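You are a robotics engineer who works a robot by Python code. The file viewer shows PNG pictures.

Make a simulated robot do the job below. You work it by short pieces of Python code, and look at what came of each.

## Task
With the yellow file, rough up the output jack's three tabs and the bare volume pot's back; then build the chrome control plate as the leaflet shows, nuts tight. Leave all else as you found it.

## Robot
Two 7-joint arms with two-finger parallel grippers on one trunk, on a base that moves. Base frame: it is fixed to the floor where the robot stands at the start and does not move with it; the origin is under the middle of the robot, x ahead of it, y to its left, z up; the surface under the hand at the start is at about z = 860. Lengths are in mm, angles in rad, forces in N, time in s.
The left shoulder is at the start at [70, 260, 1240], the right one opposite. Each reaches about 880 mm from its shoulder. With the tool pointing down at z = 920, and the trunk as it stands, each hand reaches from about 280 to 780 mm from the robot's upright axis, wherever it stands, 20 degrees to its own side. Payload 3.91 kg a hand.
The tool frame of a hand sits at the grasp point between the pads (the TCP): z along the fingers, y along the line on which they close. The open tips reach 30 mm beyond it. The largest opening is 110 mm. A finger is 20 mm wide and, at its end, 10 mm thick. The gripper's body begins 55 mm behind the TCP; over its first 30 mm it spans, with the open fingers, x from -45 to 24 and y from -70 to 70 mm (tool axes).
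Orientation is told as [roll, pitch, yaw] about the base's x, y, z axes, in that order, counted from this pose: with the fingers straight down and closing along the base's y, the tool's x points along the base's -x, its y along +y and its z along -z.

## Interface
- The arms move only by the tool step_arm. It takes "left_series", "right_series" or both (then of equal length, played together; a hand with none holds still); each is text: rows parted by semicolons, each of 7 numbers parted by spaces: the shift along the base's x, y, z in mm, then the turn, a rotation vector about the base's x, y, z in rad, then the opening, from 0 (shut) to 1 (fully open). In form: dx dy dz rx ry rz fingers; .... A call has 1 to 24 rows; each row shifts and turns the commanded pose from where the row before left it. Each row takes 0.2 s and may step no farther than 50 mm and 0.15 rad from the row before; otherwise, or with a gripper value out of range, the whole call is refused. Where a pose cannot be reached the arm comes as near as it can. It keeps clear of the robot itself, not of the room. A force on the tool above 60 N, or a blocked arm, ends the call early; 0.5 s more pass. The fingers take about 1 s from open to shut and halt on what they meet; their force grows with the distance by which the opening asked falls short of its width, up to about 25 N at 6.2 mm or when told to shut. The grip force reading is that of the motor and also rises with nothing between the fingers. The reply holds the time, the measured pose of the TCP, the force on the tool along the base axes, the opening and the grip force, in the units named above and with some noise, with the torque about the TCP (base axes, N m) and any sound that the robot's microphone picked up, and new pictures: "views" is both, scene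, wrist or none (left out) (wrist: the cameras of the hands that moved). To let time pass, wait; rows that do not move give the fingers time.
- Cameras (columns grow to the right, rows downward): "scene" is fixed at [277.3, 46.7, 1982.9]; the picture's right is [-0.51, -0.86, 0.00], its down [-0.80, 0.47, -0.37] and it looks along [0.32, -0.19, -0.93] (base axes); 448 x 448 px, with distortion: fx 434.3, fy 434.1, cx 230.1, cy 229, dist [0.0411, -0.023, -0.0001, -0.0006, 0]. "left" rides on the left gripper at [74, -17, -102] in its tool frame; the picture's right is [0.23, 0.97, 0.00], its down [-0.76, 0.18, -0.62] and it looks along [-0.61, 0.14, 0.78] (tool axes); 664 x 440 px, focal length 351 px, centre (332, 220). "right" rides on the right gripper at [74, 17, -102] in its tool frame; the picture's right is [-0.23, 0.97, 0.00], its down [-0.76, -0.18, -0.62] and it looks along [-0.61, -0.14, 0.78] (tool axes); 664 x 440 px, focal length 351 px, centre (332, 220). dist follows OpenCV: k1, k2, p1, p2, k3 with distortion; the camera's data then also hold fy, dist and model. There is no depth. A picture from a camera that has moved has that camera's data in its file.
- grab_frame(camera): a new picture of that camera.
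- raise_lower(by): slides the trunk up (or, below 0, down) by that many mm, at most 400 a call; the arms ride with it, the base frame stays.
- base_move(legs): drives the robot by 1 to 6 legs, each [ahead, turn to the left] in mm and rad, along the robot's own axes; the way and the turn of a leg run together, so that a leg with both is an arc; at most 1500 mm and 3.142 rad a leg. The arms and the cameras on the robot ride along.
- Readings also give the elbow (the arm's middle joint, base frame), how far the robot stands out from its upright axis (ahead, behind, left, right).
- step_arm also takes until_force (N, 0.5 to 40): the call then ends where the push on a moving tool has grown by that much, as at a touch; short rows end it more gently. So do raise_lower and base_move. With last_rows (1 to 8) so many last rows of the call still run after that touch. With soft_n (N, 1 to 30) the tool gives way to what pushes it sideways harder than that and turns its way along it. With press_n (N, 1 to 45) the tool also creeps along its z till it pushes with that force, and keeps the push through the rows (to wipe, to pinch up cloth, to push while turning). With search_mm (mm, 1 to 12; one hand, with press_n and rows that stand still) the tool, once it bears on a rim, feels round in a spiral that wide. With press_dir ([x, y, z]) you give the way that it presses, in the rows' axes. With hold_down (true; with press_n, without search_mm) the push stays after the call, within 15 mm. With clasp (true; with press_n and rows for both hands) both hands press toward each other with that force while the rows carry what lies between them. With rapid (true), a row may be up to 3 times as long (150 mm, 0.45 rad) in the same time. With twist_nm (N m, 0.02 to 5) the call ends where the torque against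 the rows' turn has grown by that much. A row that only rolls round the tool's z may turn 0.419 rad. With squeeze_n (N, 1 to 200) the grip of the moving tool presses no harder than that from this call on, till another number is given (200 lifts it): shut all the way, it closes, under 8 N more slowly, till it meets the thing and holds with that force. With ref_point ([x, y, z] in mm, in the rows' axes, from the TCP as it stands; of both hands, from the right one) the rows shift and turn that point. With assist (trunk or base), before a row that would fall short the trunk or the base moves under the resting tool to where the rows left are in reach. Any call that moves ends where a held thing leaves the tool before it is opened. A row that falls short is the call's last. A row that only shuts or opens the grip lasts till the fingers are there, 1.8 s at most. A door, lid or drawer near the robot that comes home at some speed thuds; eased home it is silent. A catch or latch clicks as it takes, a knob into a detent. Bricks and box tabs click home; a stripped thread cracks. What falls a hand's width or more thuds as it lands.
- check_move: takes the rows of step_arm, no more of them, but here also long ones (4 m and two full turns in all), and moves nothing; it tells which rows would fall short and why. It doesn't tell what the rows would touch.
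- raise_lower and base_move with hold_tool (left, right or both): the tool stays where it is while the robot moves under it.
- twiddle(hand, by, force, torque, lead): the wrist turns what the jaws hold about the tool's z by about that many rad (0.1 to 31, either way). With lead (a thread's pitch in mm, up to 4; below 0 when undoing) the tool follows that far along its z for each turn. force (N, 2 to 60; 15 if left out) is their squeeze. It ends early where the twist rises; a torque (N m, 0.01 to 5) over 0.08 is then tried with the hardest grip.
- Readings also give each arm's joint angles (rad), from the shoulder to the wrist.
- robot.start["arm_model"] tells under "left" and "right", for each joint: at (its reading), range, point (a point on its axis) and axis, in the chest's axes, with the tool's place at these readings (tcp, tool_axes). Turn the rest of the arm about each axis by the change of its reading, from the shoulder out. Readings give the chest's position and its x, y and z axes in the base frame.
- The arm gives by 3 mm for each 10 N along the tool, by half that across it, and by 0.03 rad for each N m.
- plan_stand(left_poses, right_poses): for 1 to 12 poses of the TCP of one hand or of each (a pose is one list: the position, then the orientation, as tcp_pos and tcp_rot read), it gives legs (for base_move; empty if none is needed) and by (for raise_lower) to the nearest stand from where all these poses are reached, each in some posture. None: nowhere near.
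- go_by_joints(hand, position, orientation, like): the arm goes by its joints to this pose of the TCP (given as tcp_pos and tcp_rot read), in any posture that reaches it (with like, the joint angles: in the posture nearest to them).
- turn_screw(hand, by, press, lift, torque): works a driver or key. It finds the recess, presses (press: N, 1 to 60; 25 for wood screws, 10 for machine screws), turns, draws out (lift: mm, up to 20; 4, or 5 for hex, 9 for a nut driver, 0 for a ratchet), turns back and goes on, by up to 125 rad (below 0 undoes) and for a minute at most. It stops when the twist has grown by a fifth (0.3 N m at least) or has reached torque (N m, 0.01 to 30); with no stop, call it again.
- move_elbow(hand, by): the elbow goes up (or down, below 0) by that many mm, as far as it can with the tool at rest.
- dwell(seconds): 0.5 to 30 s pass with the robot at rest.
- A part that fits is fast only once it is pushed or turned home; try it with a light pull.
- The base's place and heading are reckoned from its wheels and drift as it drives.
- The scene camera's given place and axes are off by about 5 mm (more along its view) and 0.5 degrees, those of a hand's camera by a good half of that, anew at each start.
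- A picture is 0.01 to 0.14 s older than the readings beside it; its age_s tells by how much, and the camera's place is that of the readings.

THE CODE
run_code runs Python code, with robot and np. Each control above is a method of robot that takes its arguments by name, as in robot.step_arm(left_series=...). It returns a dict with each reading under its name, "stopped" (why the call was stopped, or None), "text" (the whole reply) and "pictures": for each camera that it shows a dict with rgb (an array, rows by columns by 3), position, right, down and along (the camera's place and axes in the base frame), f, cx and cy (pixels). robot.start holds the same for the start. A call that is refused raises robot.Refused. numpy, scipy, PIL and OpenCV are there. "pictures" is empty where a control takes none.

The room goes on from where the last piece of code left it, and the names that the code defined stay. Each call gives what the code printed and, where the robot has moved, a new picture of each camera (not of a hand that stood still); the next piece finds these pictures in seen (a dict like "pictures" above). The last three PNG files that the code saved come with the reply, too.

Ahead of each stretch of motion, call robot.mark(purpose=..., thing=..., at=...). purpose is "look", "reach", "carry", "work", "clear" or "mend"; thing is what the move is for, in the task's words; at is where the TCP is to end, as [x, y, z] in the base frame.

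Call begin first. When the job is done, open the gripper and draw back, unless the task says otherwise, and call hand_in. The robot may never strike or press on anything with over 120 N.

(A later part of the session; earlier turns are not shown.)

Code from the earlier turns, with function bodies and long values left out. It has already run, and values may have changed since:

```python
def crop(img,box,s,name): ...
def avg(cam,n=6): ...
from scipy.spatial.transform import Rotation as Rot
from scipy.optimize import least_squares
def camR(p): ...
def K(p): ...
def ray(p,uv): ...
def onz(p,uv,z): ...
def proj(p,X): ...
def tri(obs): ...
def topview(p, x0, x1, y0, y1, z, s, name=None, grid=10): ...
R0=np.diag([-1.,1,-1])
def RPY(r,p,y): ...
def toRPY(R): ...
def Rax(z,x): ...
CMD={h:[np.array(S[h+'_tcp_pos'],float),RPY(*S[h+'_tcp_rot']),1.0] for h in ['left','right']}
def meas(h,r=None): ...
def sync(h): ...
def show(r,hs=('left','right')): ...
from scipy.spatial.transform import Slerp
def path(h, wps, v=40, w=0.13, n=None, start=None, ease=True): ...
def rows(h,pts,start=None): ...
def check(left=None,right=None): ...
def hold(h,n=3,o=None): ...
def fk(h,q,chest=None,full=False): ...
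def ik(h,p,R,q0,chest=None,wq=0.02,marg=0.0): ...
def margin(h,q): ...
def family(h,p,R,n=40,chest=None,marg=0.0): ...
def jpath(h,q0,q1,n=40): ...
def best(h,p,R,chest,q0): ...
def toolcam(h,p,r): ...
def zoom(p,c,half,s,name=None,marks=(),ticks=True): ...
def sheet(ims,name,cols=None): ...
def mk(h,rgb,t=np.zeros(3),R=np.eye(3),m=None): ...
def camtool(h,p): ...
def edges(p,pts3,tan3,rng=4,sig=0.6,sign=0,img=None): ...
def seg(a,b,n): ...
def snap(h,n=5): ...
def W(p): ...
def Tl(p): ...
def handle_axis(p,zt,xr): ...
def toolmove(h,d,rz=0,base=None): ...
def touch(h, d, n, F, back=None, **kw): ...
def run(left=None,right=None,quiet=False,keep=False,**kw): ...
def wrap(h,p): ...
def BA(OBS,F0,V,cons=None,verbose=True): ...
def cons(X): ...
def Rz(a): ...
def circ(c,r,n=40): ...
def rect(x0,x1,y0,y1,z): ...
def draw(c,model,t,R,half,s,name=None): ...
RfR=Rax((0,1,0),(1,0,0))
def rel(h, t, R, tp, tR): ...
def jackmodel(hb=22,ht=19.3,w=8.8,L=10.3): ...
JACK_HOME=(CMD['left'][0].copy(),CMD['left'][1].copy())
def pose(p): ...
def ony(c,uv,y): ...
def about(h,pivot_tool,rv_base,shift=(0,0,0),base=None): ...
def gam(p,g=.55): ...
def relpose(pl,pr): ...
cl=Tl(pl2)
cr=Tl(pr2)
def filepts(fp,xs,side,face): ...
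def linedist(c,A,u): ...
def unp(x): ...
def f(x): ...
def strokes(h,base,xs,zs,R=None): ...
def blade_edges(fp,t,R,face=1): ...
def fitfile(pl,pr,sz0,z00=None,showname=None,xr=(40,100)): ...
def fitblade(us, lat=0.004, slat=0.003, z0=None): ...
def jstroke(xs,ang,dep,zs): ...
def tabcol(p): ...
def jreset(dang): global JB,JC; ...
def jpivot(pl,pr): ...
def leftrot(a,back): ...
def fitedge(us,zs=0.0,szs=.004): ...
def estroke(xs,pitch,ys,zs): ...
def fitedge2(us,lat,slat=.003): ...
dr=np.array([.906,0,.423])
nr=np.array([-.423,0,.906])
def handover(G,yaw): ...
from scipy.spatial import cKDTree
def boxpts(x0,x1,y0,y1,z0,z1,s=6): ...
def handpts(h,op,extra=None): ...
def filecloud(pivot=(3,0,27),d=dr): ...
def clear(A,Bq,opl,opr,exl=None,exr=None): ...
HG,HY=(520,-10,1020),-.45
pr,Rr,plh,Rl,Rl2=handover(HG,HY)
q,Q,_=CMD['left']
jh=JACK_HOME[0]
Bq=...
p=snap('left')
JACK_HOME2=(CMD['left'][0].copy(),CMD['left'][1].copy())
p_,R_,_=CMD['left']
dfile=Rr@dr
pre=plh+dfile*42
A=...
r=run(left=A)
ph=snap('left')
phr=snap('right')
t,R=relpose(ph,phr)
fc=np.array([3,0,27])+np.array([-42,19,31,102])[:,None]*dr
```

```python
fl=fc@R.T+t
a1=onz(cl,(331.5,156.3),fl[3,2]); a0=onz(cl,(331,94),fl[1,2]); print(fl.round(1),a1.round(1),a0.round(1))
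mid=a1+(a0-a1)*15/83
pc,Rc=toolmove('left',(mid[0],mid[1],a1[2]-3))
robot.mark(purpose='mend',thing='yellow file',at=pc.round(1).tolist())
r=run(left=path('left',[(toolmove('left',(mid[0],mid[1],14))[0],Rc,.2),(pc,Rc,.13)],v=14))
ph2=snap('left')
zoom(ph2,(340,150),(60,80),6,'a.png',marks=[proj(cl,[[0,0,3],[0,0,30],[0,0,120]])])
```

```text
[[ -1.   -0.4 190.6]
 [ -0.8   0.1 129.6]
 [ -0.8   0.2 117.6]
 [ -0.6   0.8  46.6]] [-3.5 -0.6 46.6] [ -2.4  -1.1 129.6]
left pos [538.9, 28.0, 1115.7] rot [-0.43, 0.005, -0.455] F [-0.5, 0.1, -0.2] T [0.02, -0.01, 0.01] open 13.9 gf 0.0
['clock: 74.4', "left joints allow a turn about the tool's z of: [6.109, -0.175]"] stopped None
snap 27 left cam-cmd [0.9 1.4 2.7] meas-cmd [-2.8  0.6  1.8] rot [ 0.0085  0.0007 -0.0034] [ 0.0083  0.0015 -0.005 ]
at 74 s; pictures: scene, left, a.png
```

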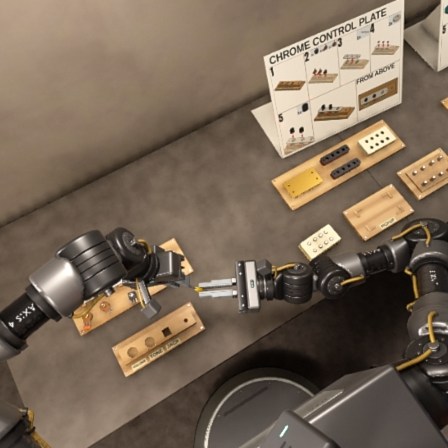

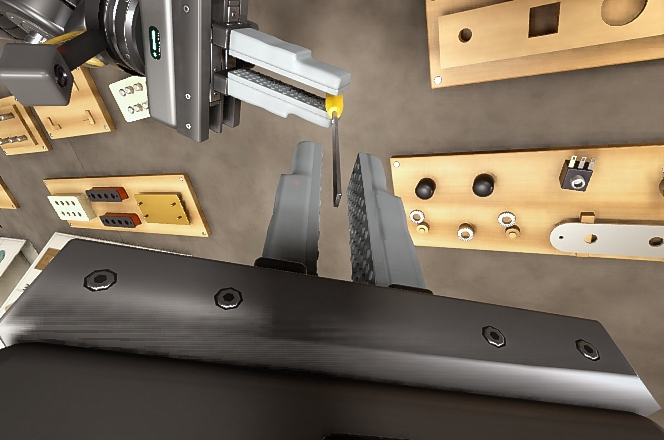

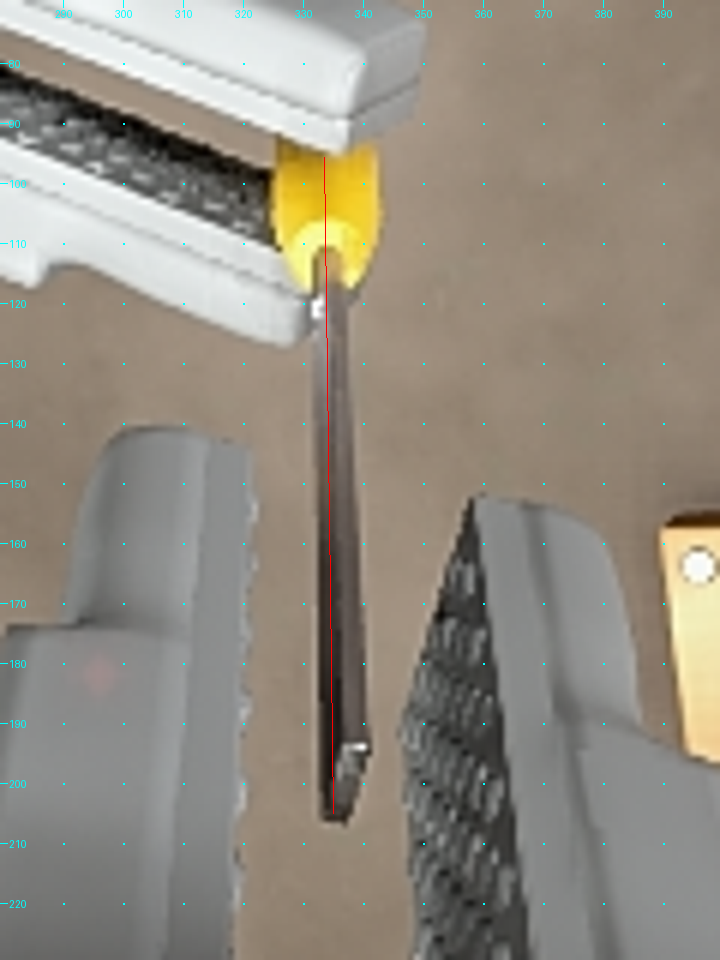

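```python
robot.mark(purpose='mend',thing='yellow file',at=CMD['left'][0].round(1).tolist())
r=run(left=hold('left',2,0.0))
assert r['left_opening']<3 and r['left_gripper_force']>15
p_,R_,_=CMD['left']; q,Q,_=CMD['right']
A=[(p_,R_,0)]*3+[(p_,R_@Rz(a_),0) for a_ in (.15,.45,.8,1.15,1.43,np.pi/2)]
Bq=[(q,Q,.25)]*3+[(q+(Q@nr)*s_,Q,.25) for s_ in (1,2.5,4,5.5,6.5,7)]
r=run(left=A,right=Bq)
ph3=snap('left'); phr3=snap('right')
zoom(phr3,(320,130),(70,110),5,'a.png',marks=[proj(cr,np.array([3,0,27])-7*nr+np.array([-42,19,31,60])[:,None]*dr)])
zoom(ph3,(340,130),(70,90),5,'b.png')
```

```text
left pos [539.2, 27.8, 1115.7] rot [-0.437, -0.006, -0.454] F [-0.2, 0.1, 0.3] T [-0.11, -0.09, 0.12] open 1.1 gf 24.2
['clock: 75.1', "left joints allow a turn about the tool's z of: [6.109, -0.175]"] stopped None
left pos [540.5, 27.9, 1113.9] rot [0.007, -0.433, -2.02] F [-0.7, -0.4, 0.0] T [-0.01, 0.01, 0.0] open 1.1 gf 25.1
right pos [508.3, -29.8, 1013.8] rot [-0.181, 1.569, -2.206] F [0.4, 0.1, 1.0] T [0.01, -0.02, 0.0] open 27.9 gf 0.0
['clock: 77.7', "left joints allow a turn about the tool's z of: [4.538, -1.745]", "right joints allow a turn about the tool's z of: [5.236, -0.524]"] stopped None
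snap 28 left cam-cmd [-0.1  1.1  1.8] meas-cmd [-1.2  0.5 -0. ] rot [ 0.001  -0.0057  0.0006] [ 0.0007 -0.0074  0.0037]
snap 29 right cam-cmd [-1.4 -0.6 -1.7] meas-cmd [-2.7 -1.2 -0.2] rot [ 0.0006  0.0009 -0.0025] [-0.0014  0.0011 -0.0042]
at 78 s; pictures: scene, right, left, a.png, b.png
```

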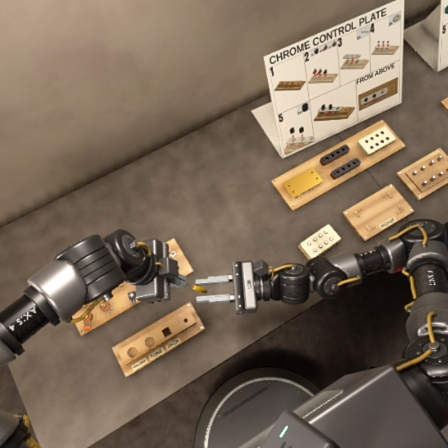

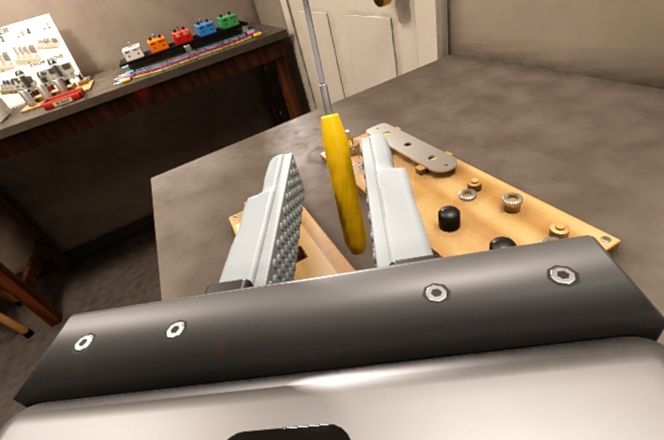

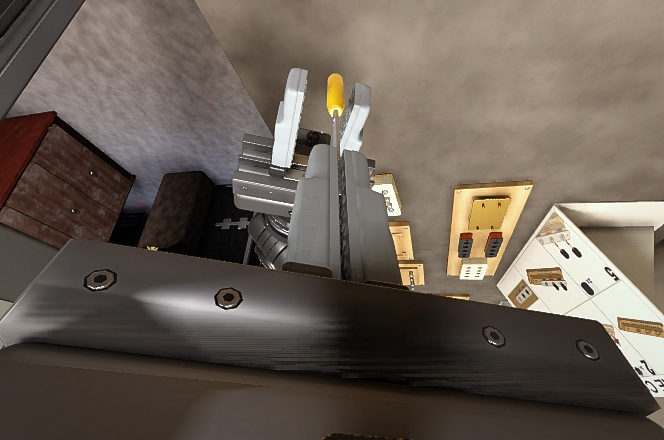

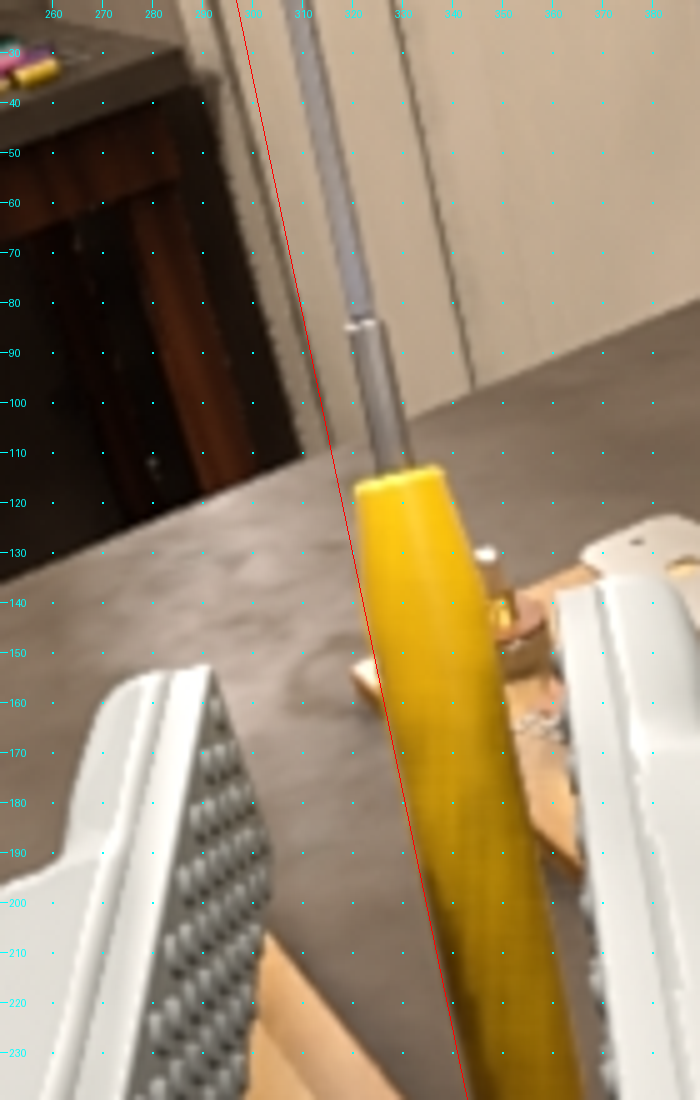

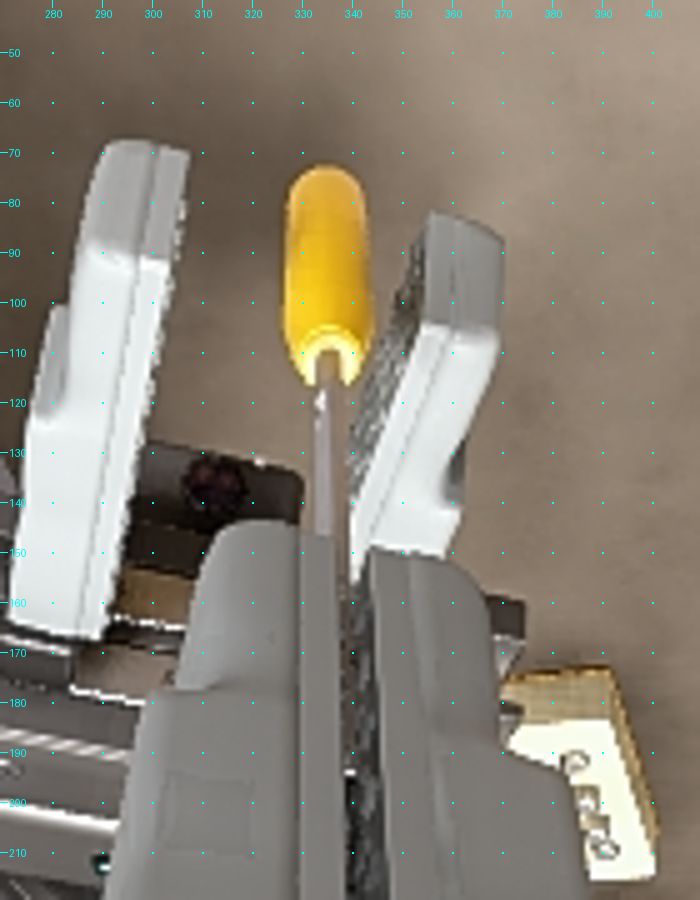

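```python
t,R=relpose(ph3,phr3)
cLR=mk('left',ph3['rgb'],-R.T@t,R.T)
hf=tri([(cr,(329.3,115.5)),(cLR,(335,110))]); print(hf); 
print('file dir in right',R.T@[0,0,-1],'blade normal',R.T@[0,1,0])
yo=onz(cr,(338.5,160),hf[0][2]-8)[1]; print(yo)
pc,Rc=toolmove('right',(0,yo,0))
r=run(right=[(toolmove('right',(0,yo/2,0))[0],Rc,.22),(pc,Rc,.18),(pc,Rc,.18),(pc,Rc,0),(pc,Rc,0)])
print(r['left_force'],r['left_ft_torque'])
assert 7<r['right_opening']<11
p_,R_,_=CMD['left']
A=[(p_,R_,.2),(p_,R_,.25)]+path('left',[(p_-R_[:,2]*42,R_,.3)],v=18,start=(p_,R_,.25))
r=run(left=A)
ph4=snap('left'); phr4=snap('right')
zoom(phr4,(320,130),(70,130),4,'a.png'); zoom(ph4,(340,130),(70,90),5,'b.png')
```

```text
(array([21.1,  4.1, 32.5]), [array([-0.3,  0.1]), array([0.2, 0. ])])
file dir in right [ 0.90794686 -0.00798855  0.41900916] blade normal [0.00624793 0.99996521 0.00552608]
4.3845913786090716
right pos [512.9, -31.3, 1013.5] rot [0.698, 1.569, -1.324] F [-0.5, 0.3, 0.8] T [-0.02, -0.03, 0.03] open 9.1 gf 25.2
['clock: 79.1', "right joints allow a turn about the tool's z of: [5.236, -0.524]"] stopped None
[0.1, -0.4, 0.0] [0.02, -0.03, -0.01]
left pos [547.5, 43.2, 1152.9] rot [0.009, -0.437, -2.024] F [-0.2, -1.0, -0.3] T [-0.03, 0.04, -0.01] open 36.1 gf 0.1
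['clock: 81.7', "left joints allow a turn about the tool's z of: [4.538, -1.745]"] stopped None
snap 30 left cam-cmd [-1.6  1.   1.2] meas-cmd [-2.  -0.2  0.9] rot [-0.0002 -0.0078  0.0002] [-0.0037 -0.0073  0.0006]
snap 31 right cam-cmd [-2.3 -1.3 -1.4] meas-cmd [-1.9 -0.9 -0.6] rot [ 0.0013  0.0002 -0.0019] [-0.0003  0.0007 -0.0002]
at 82 s; pictures: scene, right, left, a.png, b.png
```

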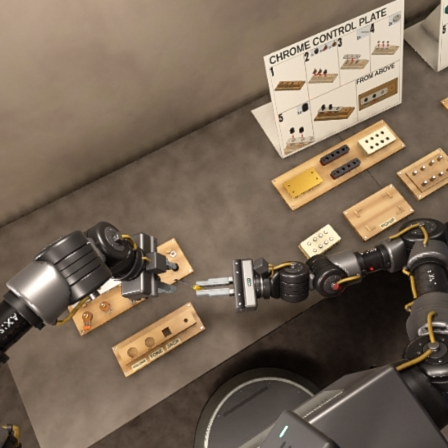

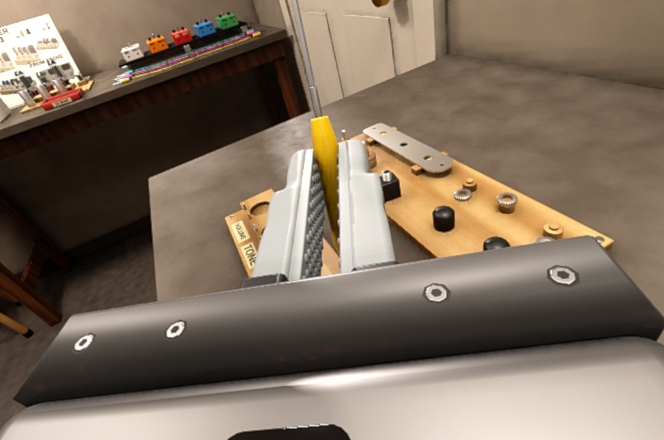

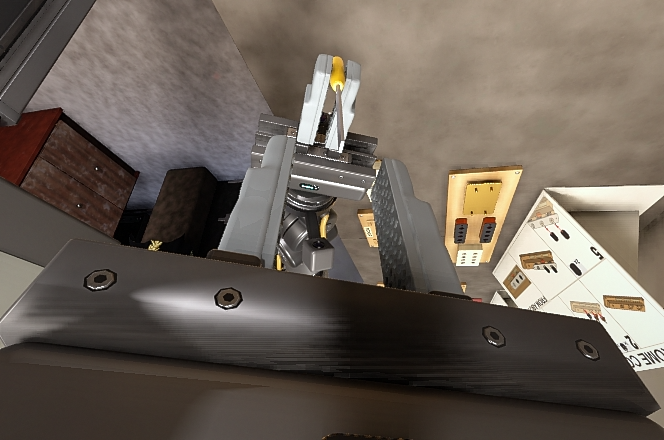

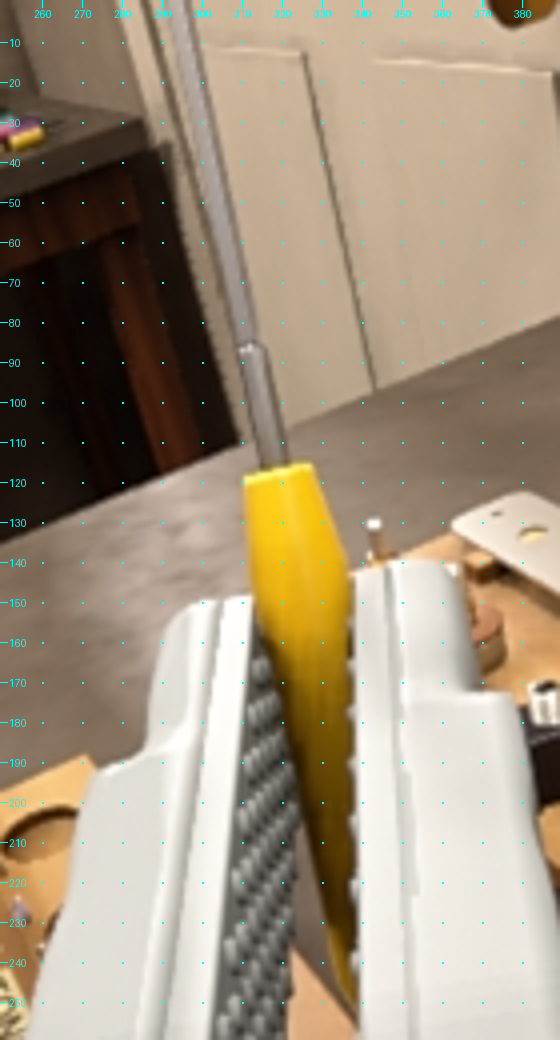

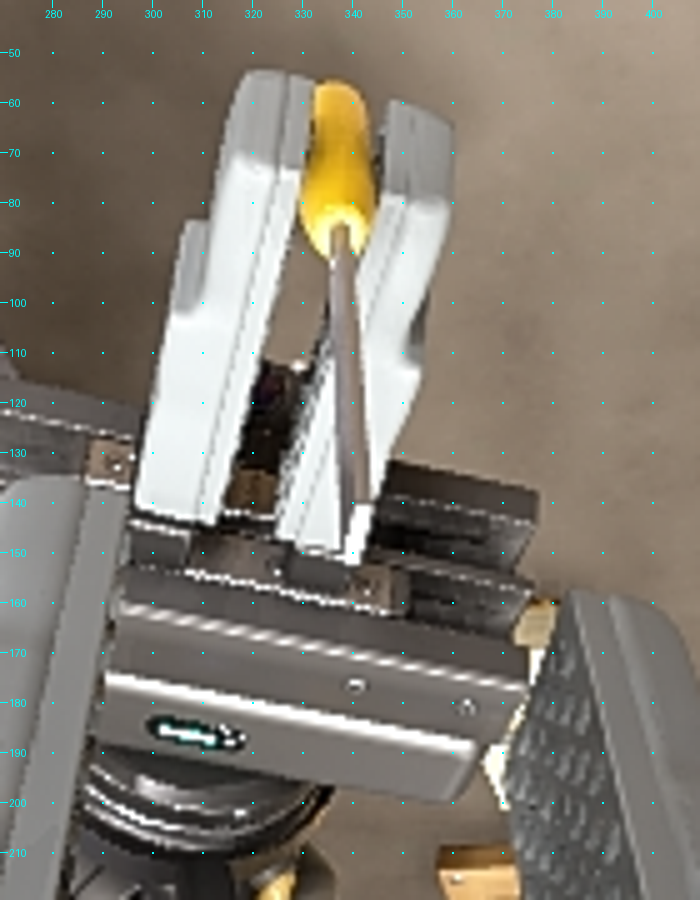

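```python
jh,Rjh=JACK_HOME2; jh=jh+[0,0,.6]
A=path('left',[(np.array([605,115,1090.]),Slerp([0,1],Rot.from_matrix([CMD['left'][1],Rjh]))(.55).as_matrix(),.33),(jh+[0,0,45],Rjh,.33),(jh,Rjh,.3)],v=34)
clear(A,[CMD['right']],36,9,exr=filecloud((3,0,24))); check(left=A)
robot.mark(purpose='reach',thing='output jack',at=jh.round(1).tolist())
r=run(left=A)
p=snap('left')
draw(Tl(p),jackmodel(),np.array([3,0,38.]),R0,70,8,'a.png')
```

```text
gap [24, 23, 25, 31, 37, 47, 53, 61, 61, 56, 54, 58, 62, 66, 77, 72, 72, 72] lowest [875 964]
every row is in reach
left pos [627.5, 135.1, 905.3] rot [0.0, 0.0, -0.166] F [0.2, 0.9, -0.2] T [-0.01, 0.01, 0.01] open 33.2 gf 0.1
['clock: 86.0', "left joints allow a turn about the tool's z of: [5.934, -0.349]"] stopped None
snap 32 left cam-cmd [-0.3 -0.2  0.6] meas-cmd [-2.5 -0.1 -0. ] rot [ 0.0056 -0.0026  0.0024] [ 0.0048 -0.0002  0.0057]
at 86 s; pictures: scene, right, left, a.png
```

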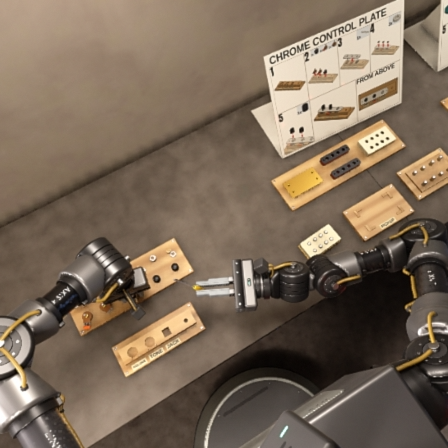

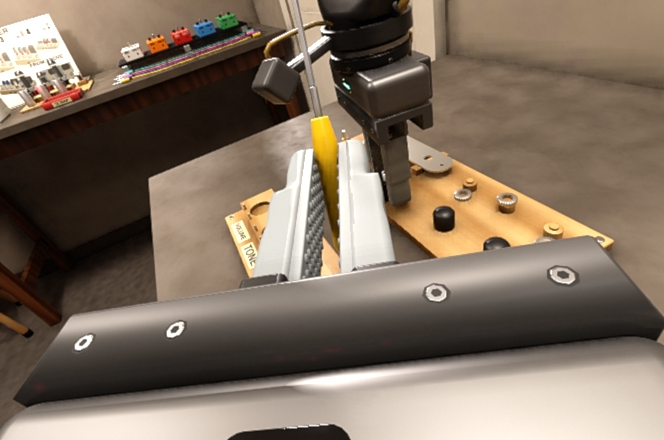

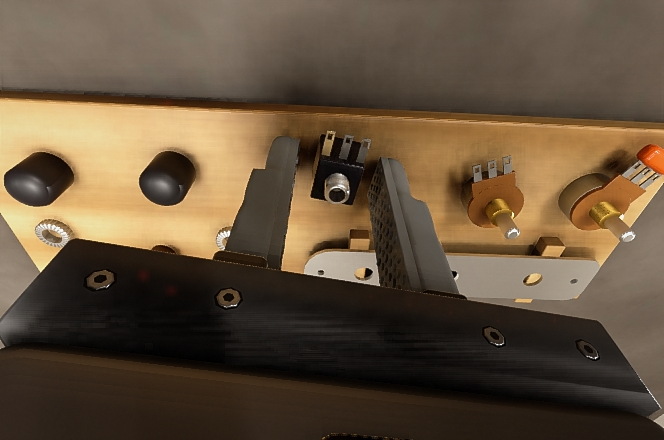

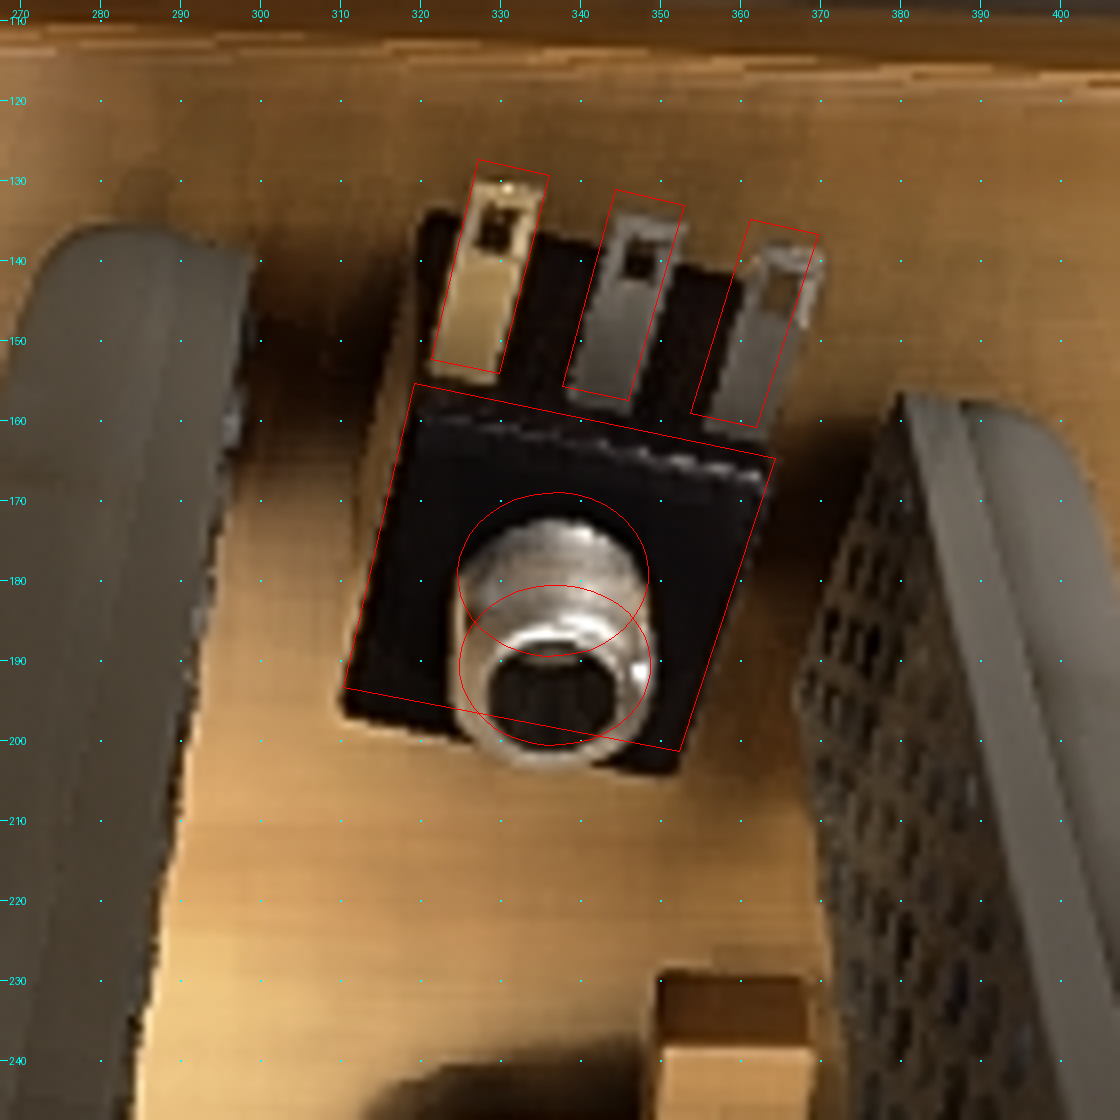

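```python
r=run(left=hold('left',2,0.0)); assert 15<r['left_opening']<18.5
JACK_HOME3=(CMD['left'][0].copy(),CMD['left'][1].copy())
pF=np.array([600,50,1045.]); RF=RPY(0,0,-np.pi/2)
RFr=Rz(-.437)@RfR
bs=np.array([32,0,37.6])   # blade start in the right tool
def filepose(xl,yl,zl,pF=pF): return pF+RF@np.array([xl,yl,zl])-RFr@bs
pr1=filepose(22,-20,10.5)
p_,R_,_=CMD['left']
A=path('left',[(p_+[0,0,40],R_,0),(np.array([630,100,1015.]),RPY(0,0,-.9),0),(pF+[22,0,0],RF,0)],n=14)
A+=path('left',[(pF,RF,0)],n=6,start=A[-1])
Bq=path('right',[(pr1+[-75,-35,0],Slerp([0,1],Rot.from_matrix([CMD['right'][1],RFr]))(.85).as_matrix(),0),(pr1+[-62,0,0],RFr,0)],n=14)
Bq+=path('right',[(pr1,RFr,0)],n=6,start=Bq[-1])
clear(A,Bq,17,9,exr=filecloud((3,0,24))); check(left=A,right=Bq)
```

```text
left pos [627.7, 135.1, 905.1] rot [0.0, 0.0, -0.166] F [-0.4, 0.4, 0.2] T [-0.02, -0.03, 0.0] open 17.2 gf 24.6
['clock: 87.0', "left joints allow a turn about the tool's z of: [5.934, -0.349]"] stopped None
gap [75, 80, 85, 81, 70, 58, 45, 33, 20, 14, 29, 25, 13, 13, 10, 10, 10, 10, 10, 10] lowest [894 949]
every row is in reach
at 87 s; pictures: scene, right, left
```

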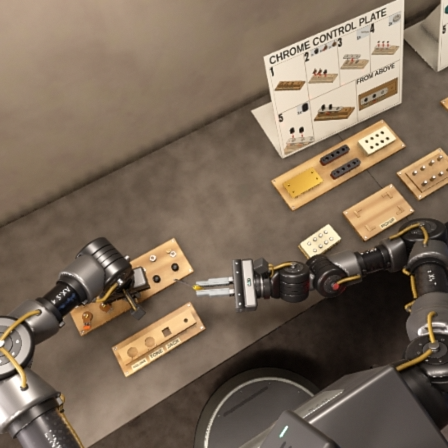

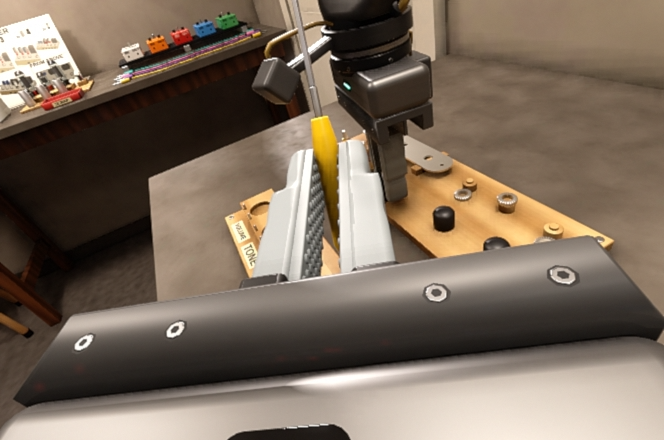

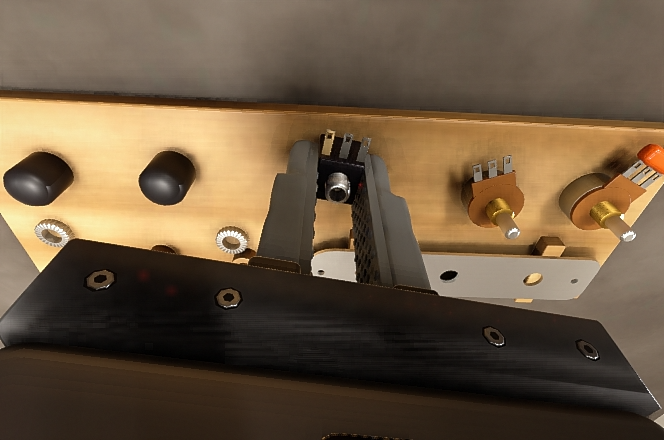

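```python
A=path('left',[(p_+[0,0,40],R_,0),(np.array([636,105,1015.]),RPY(0,0,-.9),0),(pF+[30,0,0],RF,0)],n=14)
A+=path('left',[(pF,RF,0)],n=7,start=A[-1])
Bq=path('right',[(pr1+[-85,-50,-5],Slerp([0,1],Rot.from_matrix([CMD['right'][1],RFr]))(.8).as_matrix(),0),(pr1+[-72,0,0],RFr,0)],n=14)
Bq+=path('right',[(pr1,RFr,0)],n=7,start=Bq[-1])
clear(A,Bq,17,9,exr=filecloud((3,0,24))); check(left=A,right=Bq)
robot.mark(purpose='carry',thing='output jack and yellow file',at=pF.tolist())
r=run(left=A,right=Bq)
pa=snap('left',8); par=snap('right',8)
zoom(gam(pa,.8),(385,140),(125,55),6,'a.png')
t,R=relpose(pa,par); print('file dir in left',R@dr,'start',R@bs+t)
```

```text
gap [75, 80, 87, 82, 75, 68, 61, 51, 40, 33, 36, 42, 30, 28, 21, 11, 10, 10, 10, 10, 10] lowest [894 941]
every row is in reach
left pos [598.8, 51.6, 1044.7] rot [-0.001, 0.004, -1.569] F [-0.7, 0.9, 0.1] T [-0.01, 0.02, 0.02] open 16.9 gf 24.9
right pos [532.6, 52.1, 1034.1] rot [-1.568, 0.002, 2.707] F [-0.6, 0.0, -0.5] T [-0.01, -0.02, -0.01] open 9.0 gf 24.9
['clock: 91.7', "left joints allow a turn about the tool's z of: [4.712, -1.396]", "right joints allow a turn about the tool's z of: [3.84, -2.269]"] stopped None
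snap 33 left cam-cmd [0.  0.5 0.4] meas-cmd [-1.2  1.6 -0.3] rot [ 0.0022 -0.0004  0.0012] [0.004  0.001  0.0018]
snap 34 right cam-cmd [-1.6 -1.4 -2.6] meas-cmd [-2.5  0.6 -0.4] rot [-0.0023  0.0014  0.0054] [-0.0034 -0.0006  0.0024]
file dir in left [0.0021927  0.99988008 0.00009146] start [ 20.69174973 -21.51659629  12.24301189]
at 92 s; pictures: scene, right, left, a.png
```

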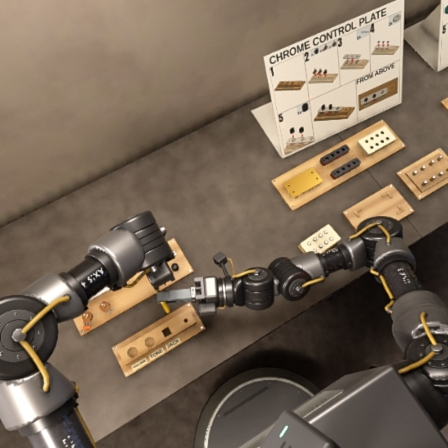

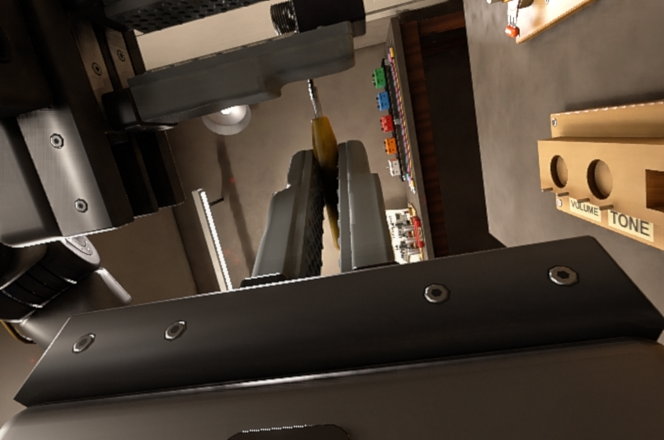

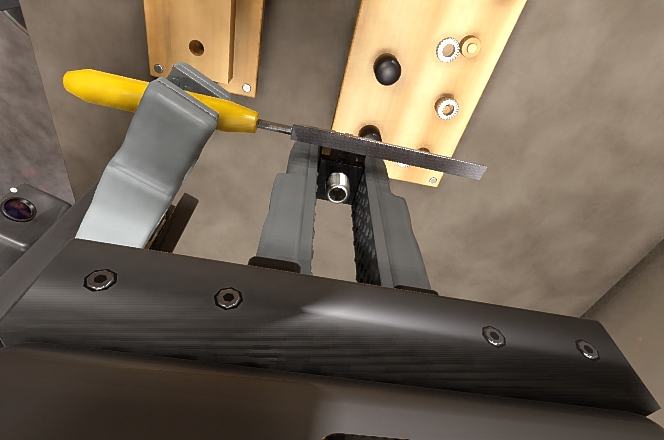

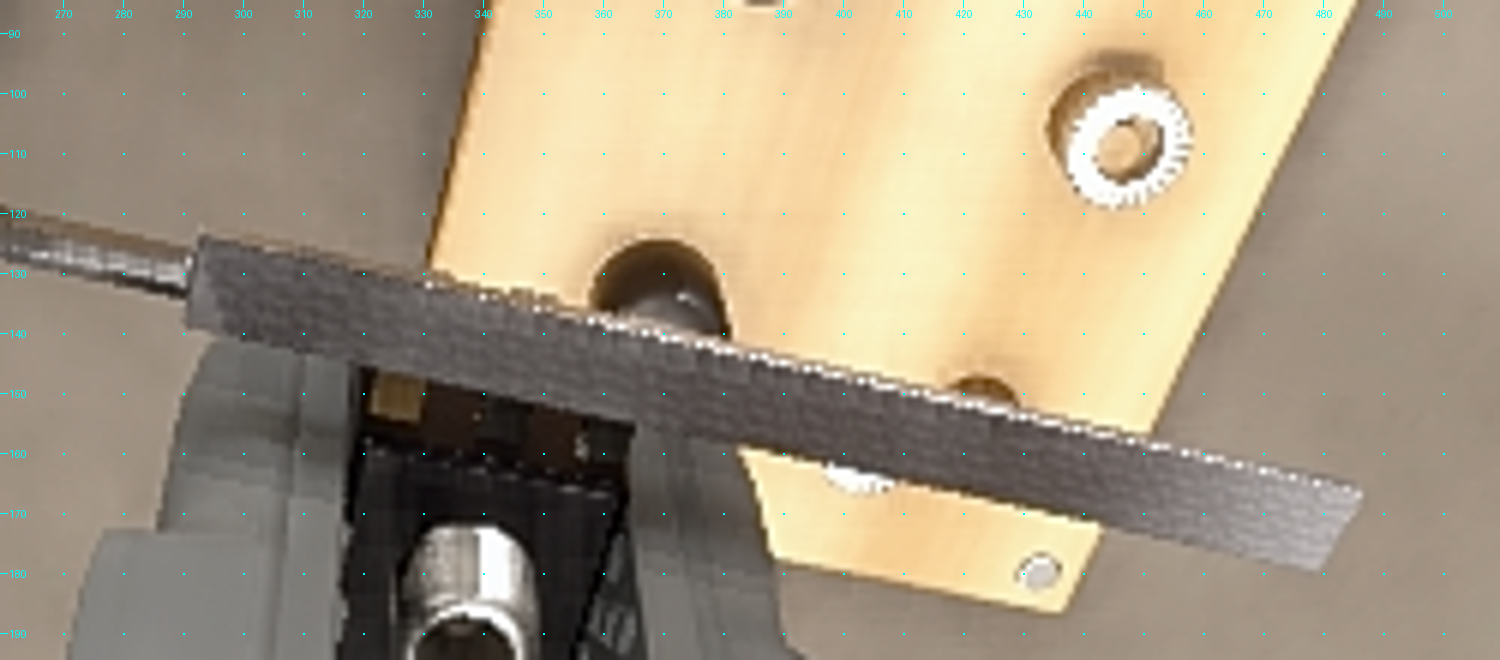

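```python
def fitflat(us,zs,szs=.004):
    def pts(x):
        a=x[:3]; d=np.array([x[3],1,x[4]]);d/=np.linalg.norm(d); b=a+71.3*d; w=np.array([2.82,0,0])
        return np.array([a+w,a-w,b+w,b-w]),a,d
    f=lambda x:np.r_[((proj(cl,pts(x)[0])-us)/.5).ravel(),(x[4]-zs)/szs]
    s=least_squares(f,[18,-25,14,0,0],x_scale=[1,1,1,.01,.01]); _,a,d=pts(s.x); c=a-d*a[1]/d[1]
    print(s.x.round(3),s.fun.round(1),'at y=0',c.round(2)); return s.x,c
Bf,c=fitflat([(293,124.5),(290.3,139),(486.5,166.5),(479,179.5)],0.003)
JB=(CMD['right'][0].copy(),CMD['right'][1].copy()); JC=JB[0]+np.array([-t[1],c[0]-t[0],0])
dy=-(c[0]-17.8); dz=-(14.0-c[2]); print(dy,dz,JC-JB[0])
robot.mark(purpose='work',thing="output jack's three tabs",at=(JB[0]+[0,dy,dz]).round(1).tolist())
r=run(right=estroke([0,0,0],[.012,.026,.026],[dy/2,dy,dy],[0,dz/2,dz]),quiet=True)
xs=[0,0,0,7]+[-3,-13,-3,7]*4+[-3,-13,-6,0]
r=run(right=estroke(xs,np.r_[np.full(4,.026),np.linspace(.034,.02,20)],np.full(24,dy),np.full(24,dz)),press_n=3,press_dir=[0,0,-1],keep=(0,0,1))
print(r['left_force'],r['left_ft_torque'],CMD['right'][0]-JB[0])
pb=snap('left',8); pbr=snap('right',8)
zoom(gam(pb,.8),(385,150),(125,55),6,'a.png'); zoom(gam(pb,.6),(345,145),(36,24),12,'c.png')
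```

```text
[ 21.534 -20.27   10.093  -0.003   0.003] [-0.1 -0.7  0.1  0.7 -0.1  0.1  0.1 -0.1 -0.1] at y=0 [21.47  0.   10.15]
-3.670260523003577 -3.85081720016035 [66.37352834 21.4085819   0.        ]
right pos [534.2, 48.5, 1029.7] rot [-1.563, -0.018, 2.709] F [-1.1, -0.5, 2.3] T [0.02, -0.16, 0.04] open 9.1 gf 24.6
['clock: 98.0', "right joints allow a turn about the tool's z of: [3.84, -2.269]"] stopped None
[0.5, -0.3, -2.6] [-0.03, 0.01, -0.02] [ 0.01327426 -3.67026052 -4.8       ]
snap 35 left cam-cmd [-0.3 -0.4  1.1] meas-cmd [-1.1  1.6 -0.5] rot [0.0015 0.0005 0.0002] [0.002  0.001  0.0018]
snap 36 right cam-cmd [-3.4 -1.  -0.2] meas-cmd [-0.9  0.7  0. ] rot [ 0.     -0.0005  0.0015] [ 0.0006 -0.0004  0.0045]
at 98 s; pictures: scene, right, a.png, c.png
```

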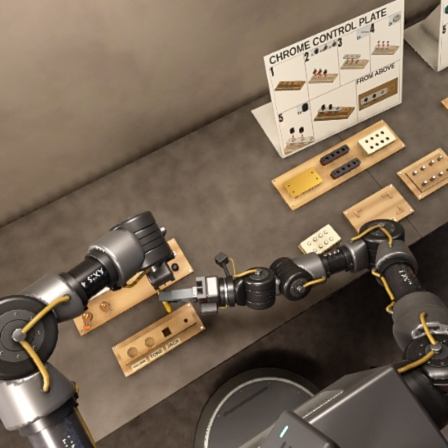

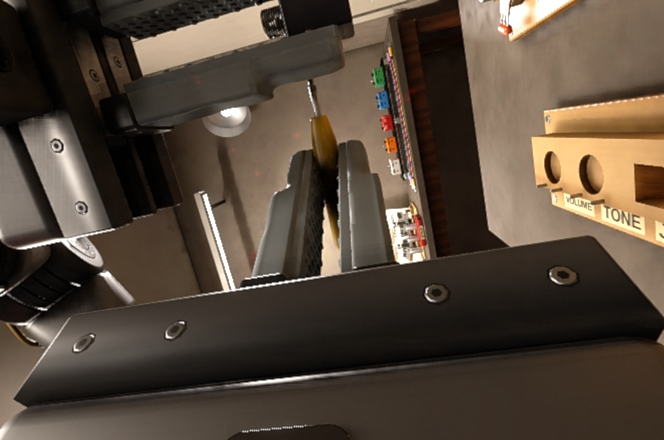

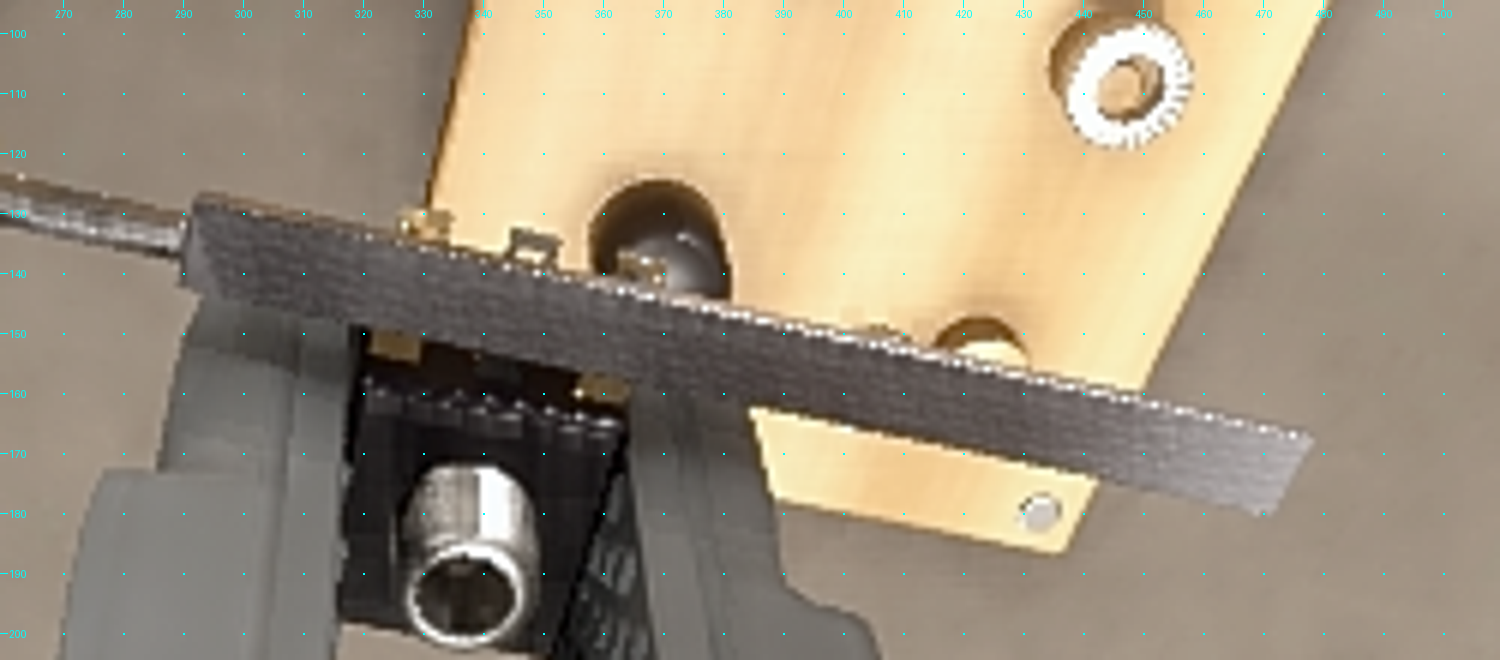

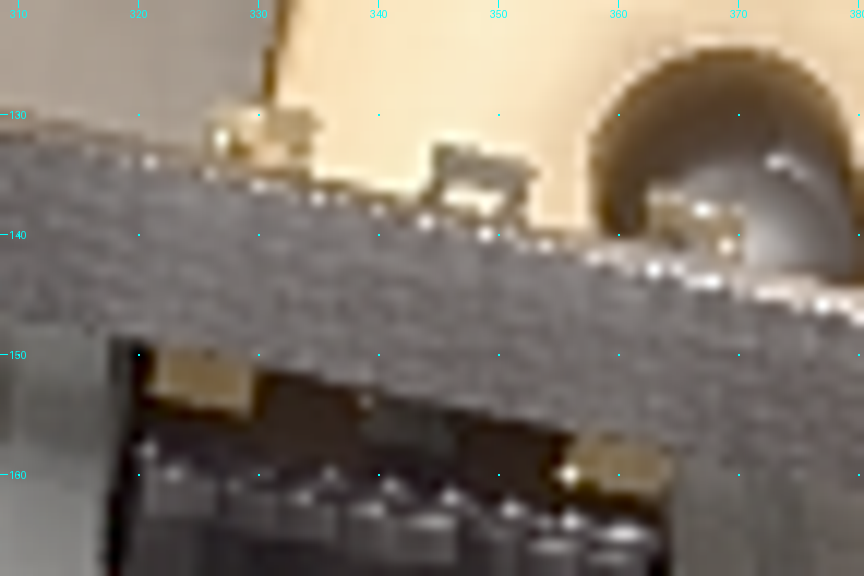

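```python
fitblade([(291.7,128),(289.3,142),(478.5,167.5),(471,180.5)],lat=-.003)
t2,R2=relpose(pb,pbr); print(R2@dr)
# sub-pixel slope of the blade's inner edge, unloaded and loaded
def edge_slope(p,u0,u1,v0,v1):
    g=p['rgb'].astype(float).mean(2); us=np.arange(u0,u1); vs=[]
    for u in us:
        vc=v0+(v1-v0)*(u-u0)/(u1-u0); w=np.arange(int(vc)-3,int(vc)+5); d=np.abs(np.diff(g[w,u])); d=np.maximum(d-.4*d.max(),0); vs.append((d*(w[:-1]+.5)).sum()/d.sum())
    return us,np.array(vs)
for p_,(a,b) in ((pa,((290.3,139),(479,179.5))),(pb,((289.3,142),(471,180.5)))):
    us,vs=edge_slope(p_,int(a[0])+2,int(b[0])-2,a[1],b[1]); m_=np.ones(len(us),bool)
    for it in range(5):
        k=np.polyfit(us[m_],vs[m_],1); e=vs-np.polyval(k,us); m_=np.abs(e)<max(.25,1.5*np.std(e[m_]))
    q=np.array([onz(cl,(u,np.polyval(k,u)),14) for u in (300,470)]); print(k,m_.sum(),(q[1,0]-q[0,0])/(q[1,1]-q[0,1]),q[0])
sheet([zoom(gam(q,.6),(315,100),(20,30),14) for q in (par,pbr)],'a.png')
```

```text
[ 18.522 -20.537  13.764  -0.003   0.008] [0.278 0.12  0.647 0.003 0.009] [ 0.1 -0.5 -0.1  0.5 -0.5  0.6  0.6 -0.6  0.1] at y=0 [18.46  0.   13.92]
[0.00177949 0.99970403 0.01880635]
[ 0.21649159 76.03982415] 100 -0.005852879930219906 [ 16.93824261 -16.87401251  14.        ]
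[ 0.21033517 81.30965624] 84 -0.0008480384506268517 [ 15.61989831 -16.64572604  14.        ]
at 98 s; pictures: a.png
```

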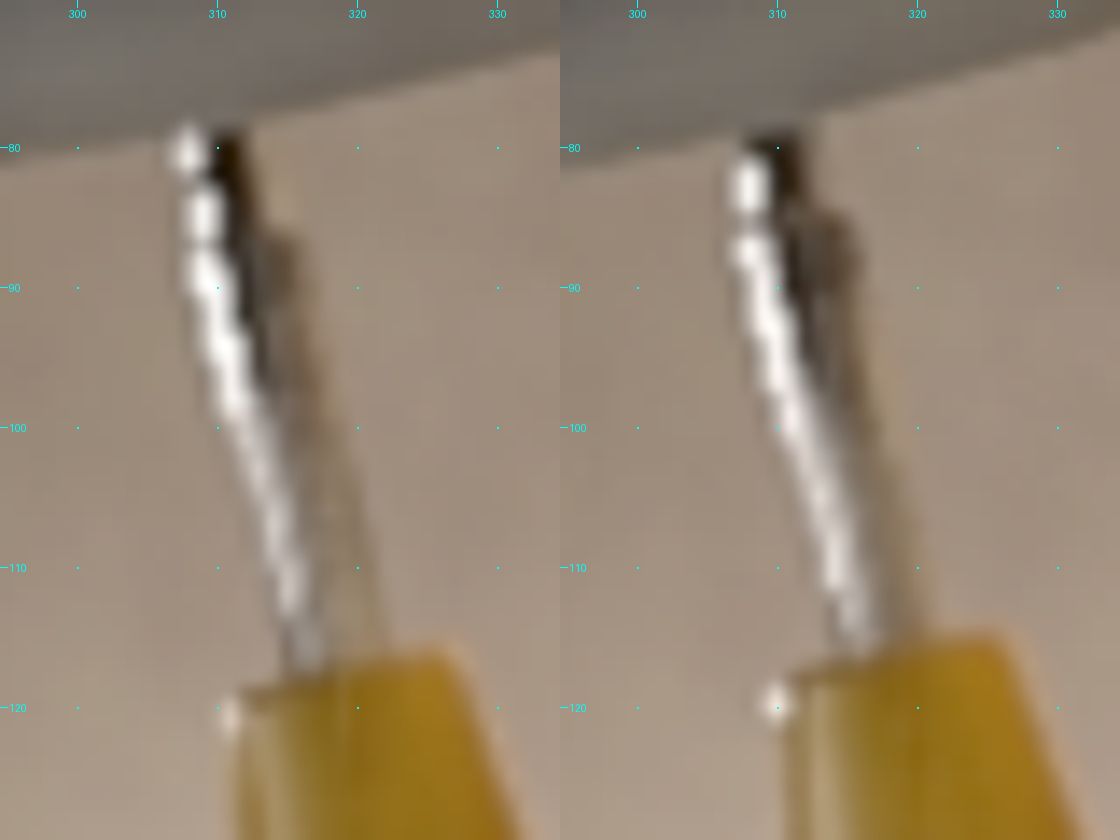

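```python
z0=CMD['right'][0][2]-estroke([0],[.02],[dy],[0])[0][0][2]
xs=[3.5,7]+[-3,-13,-3,7]*5+[-1,-6]
robot.mark(purpose='work',thing="output jack's three tabs",at=CMD['right'][0].round(1).tolist())
r=run(right=estroke(xs,np.linspace(.017,.008,24),np.full(24,dy-.5),np.full(24,z0)),press_n=4,press_dir=[0,0,-1],keep=(0,0,1))
print(r['left_force'],r['left_ft_torque'],CMD['right'][0]-JB[0])
pc_=snap('left',8); pcr=snap('right',8)
zoom(gam(pc_,.8),(375,150),(125,55),6,'a.png'); zoom(gam(pc_,.6),(345,145),(36,24),12,'c.png')
```

```text
right pos [527.0, 47.2, 1028.2] rot [-1.565, -0.005, 2.704] F [0.8, 0.4, 3.1] T [0.03, -0.23, 0.02] open 9.1 gf 24.3
['clock: 103.2', "right joints allow a turn about the tool's z of: [3.84, -2.269]"] stopped None
[-1.5, 0.7, -3.9] [-0.03, 0.07, -0.01] [-5.99768406 -4.17026052 -6.3       ]
snap 37 left cam-cmd [-1.   1.5 -0.6] meas-cmd [-2.   0.5 -0.9] rot [-0.0001  0.0013  0.0016] [-0.003  -0.002  -0.0002]
snap 38 right cam-cmd [-2.  -1.5 -0.6] meas-cmd [-2.1 -0.1  0. ] rot [-0.0016 -0.0015 -0.0025] [-0.0031 -0.001  -0.0006]
at 103 s; pictures: scene, right, a.png, c.png
```

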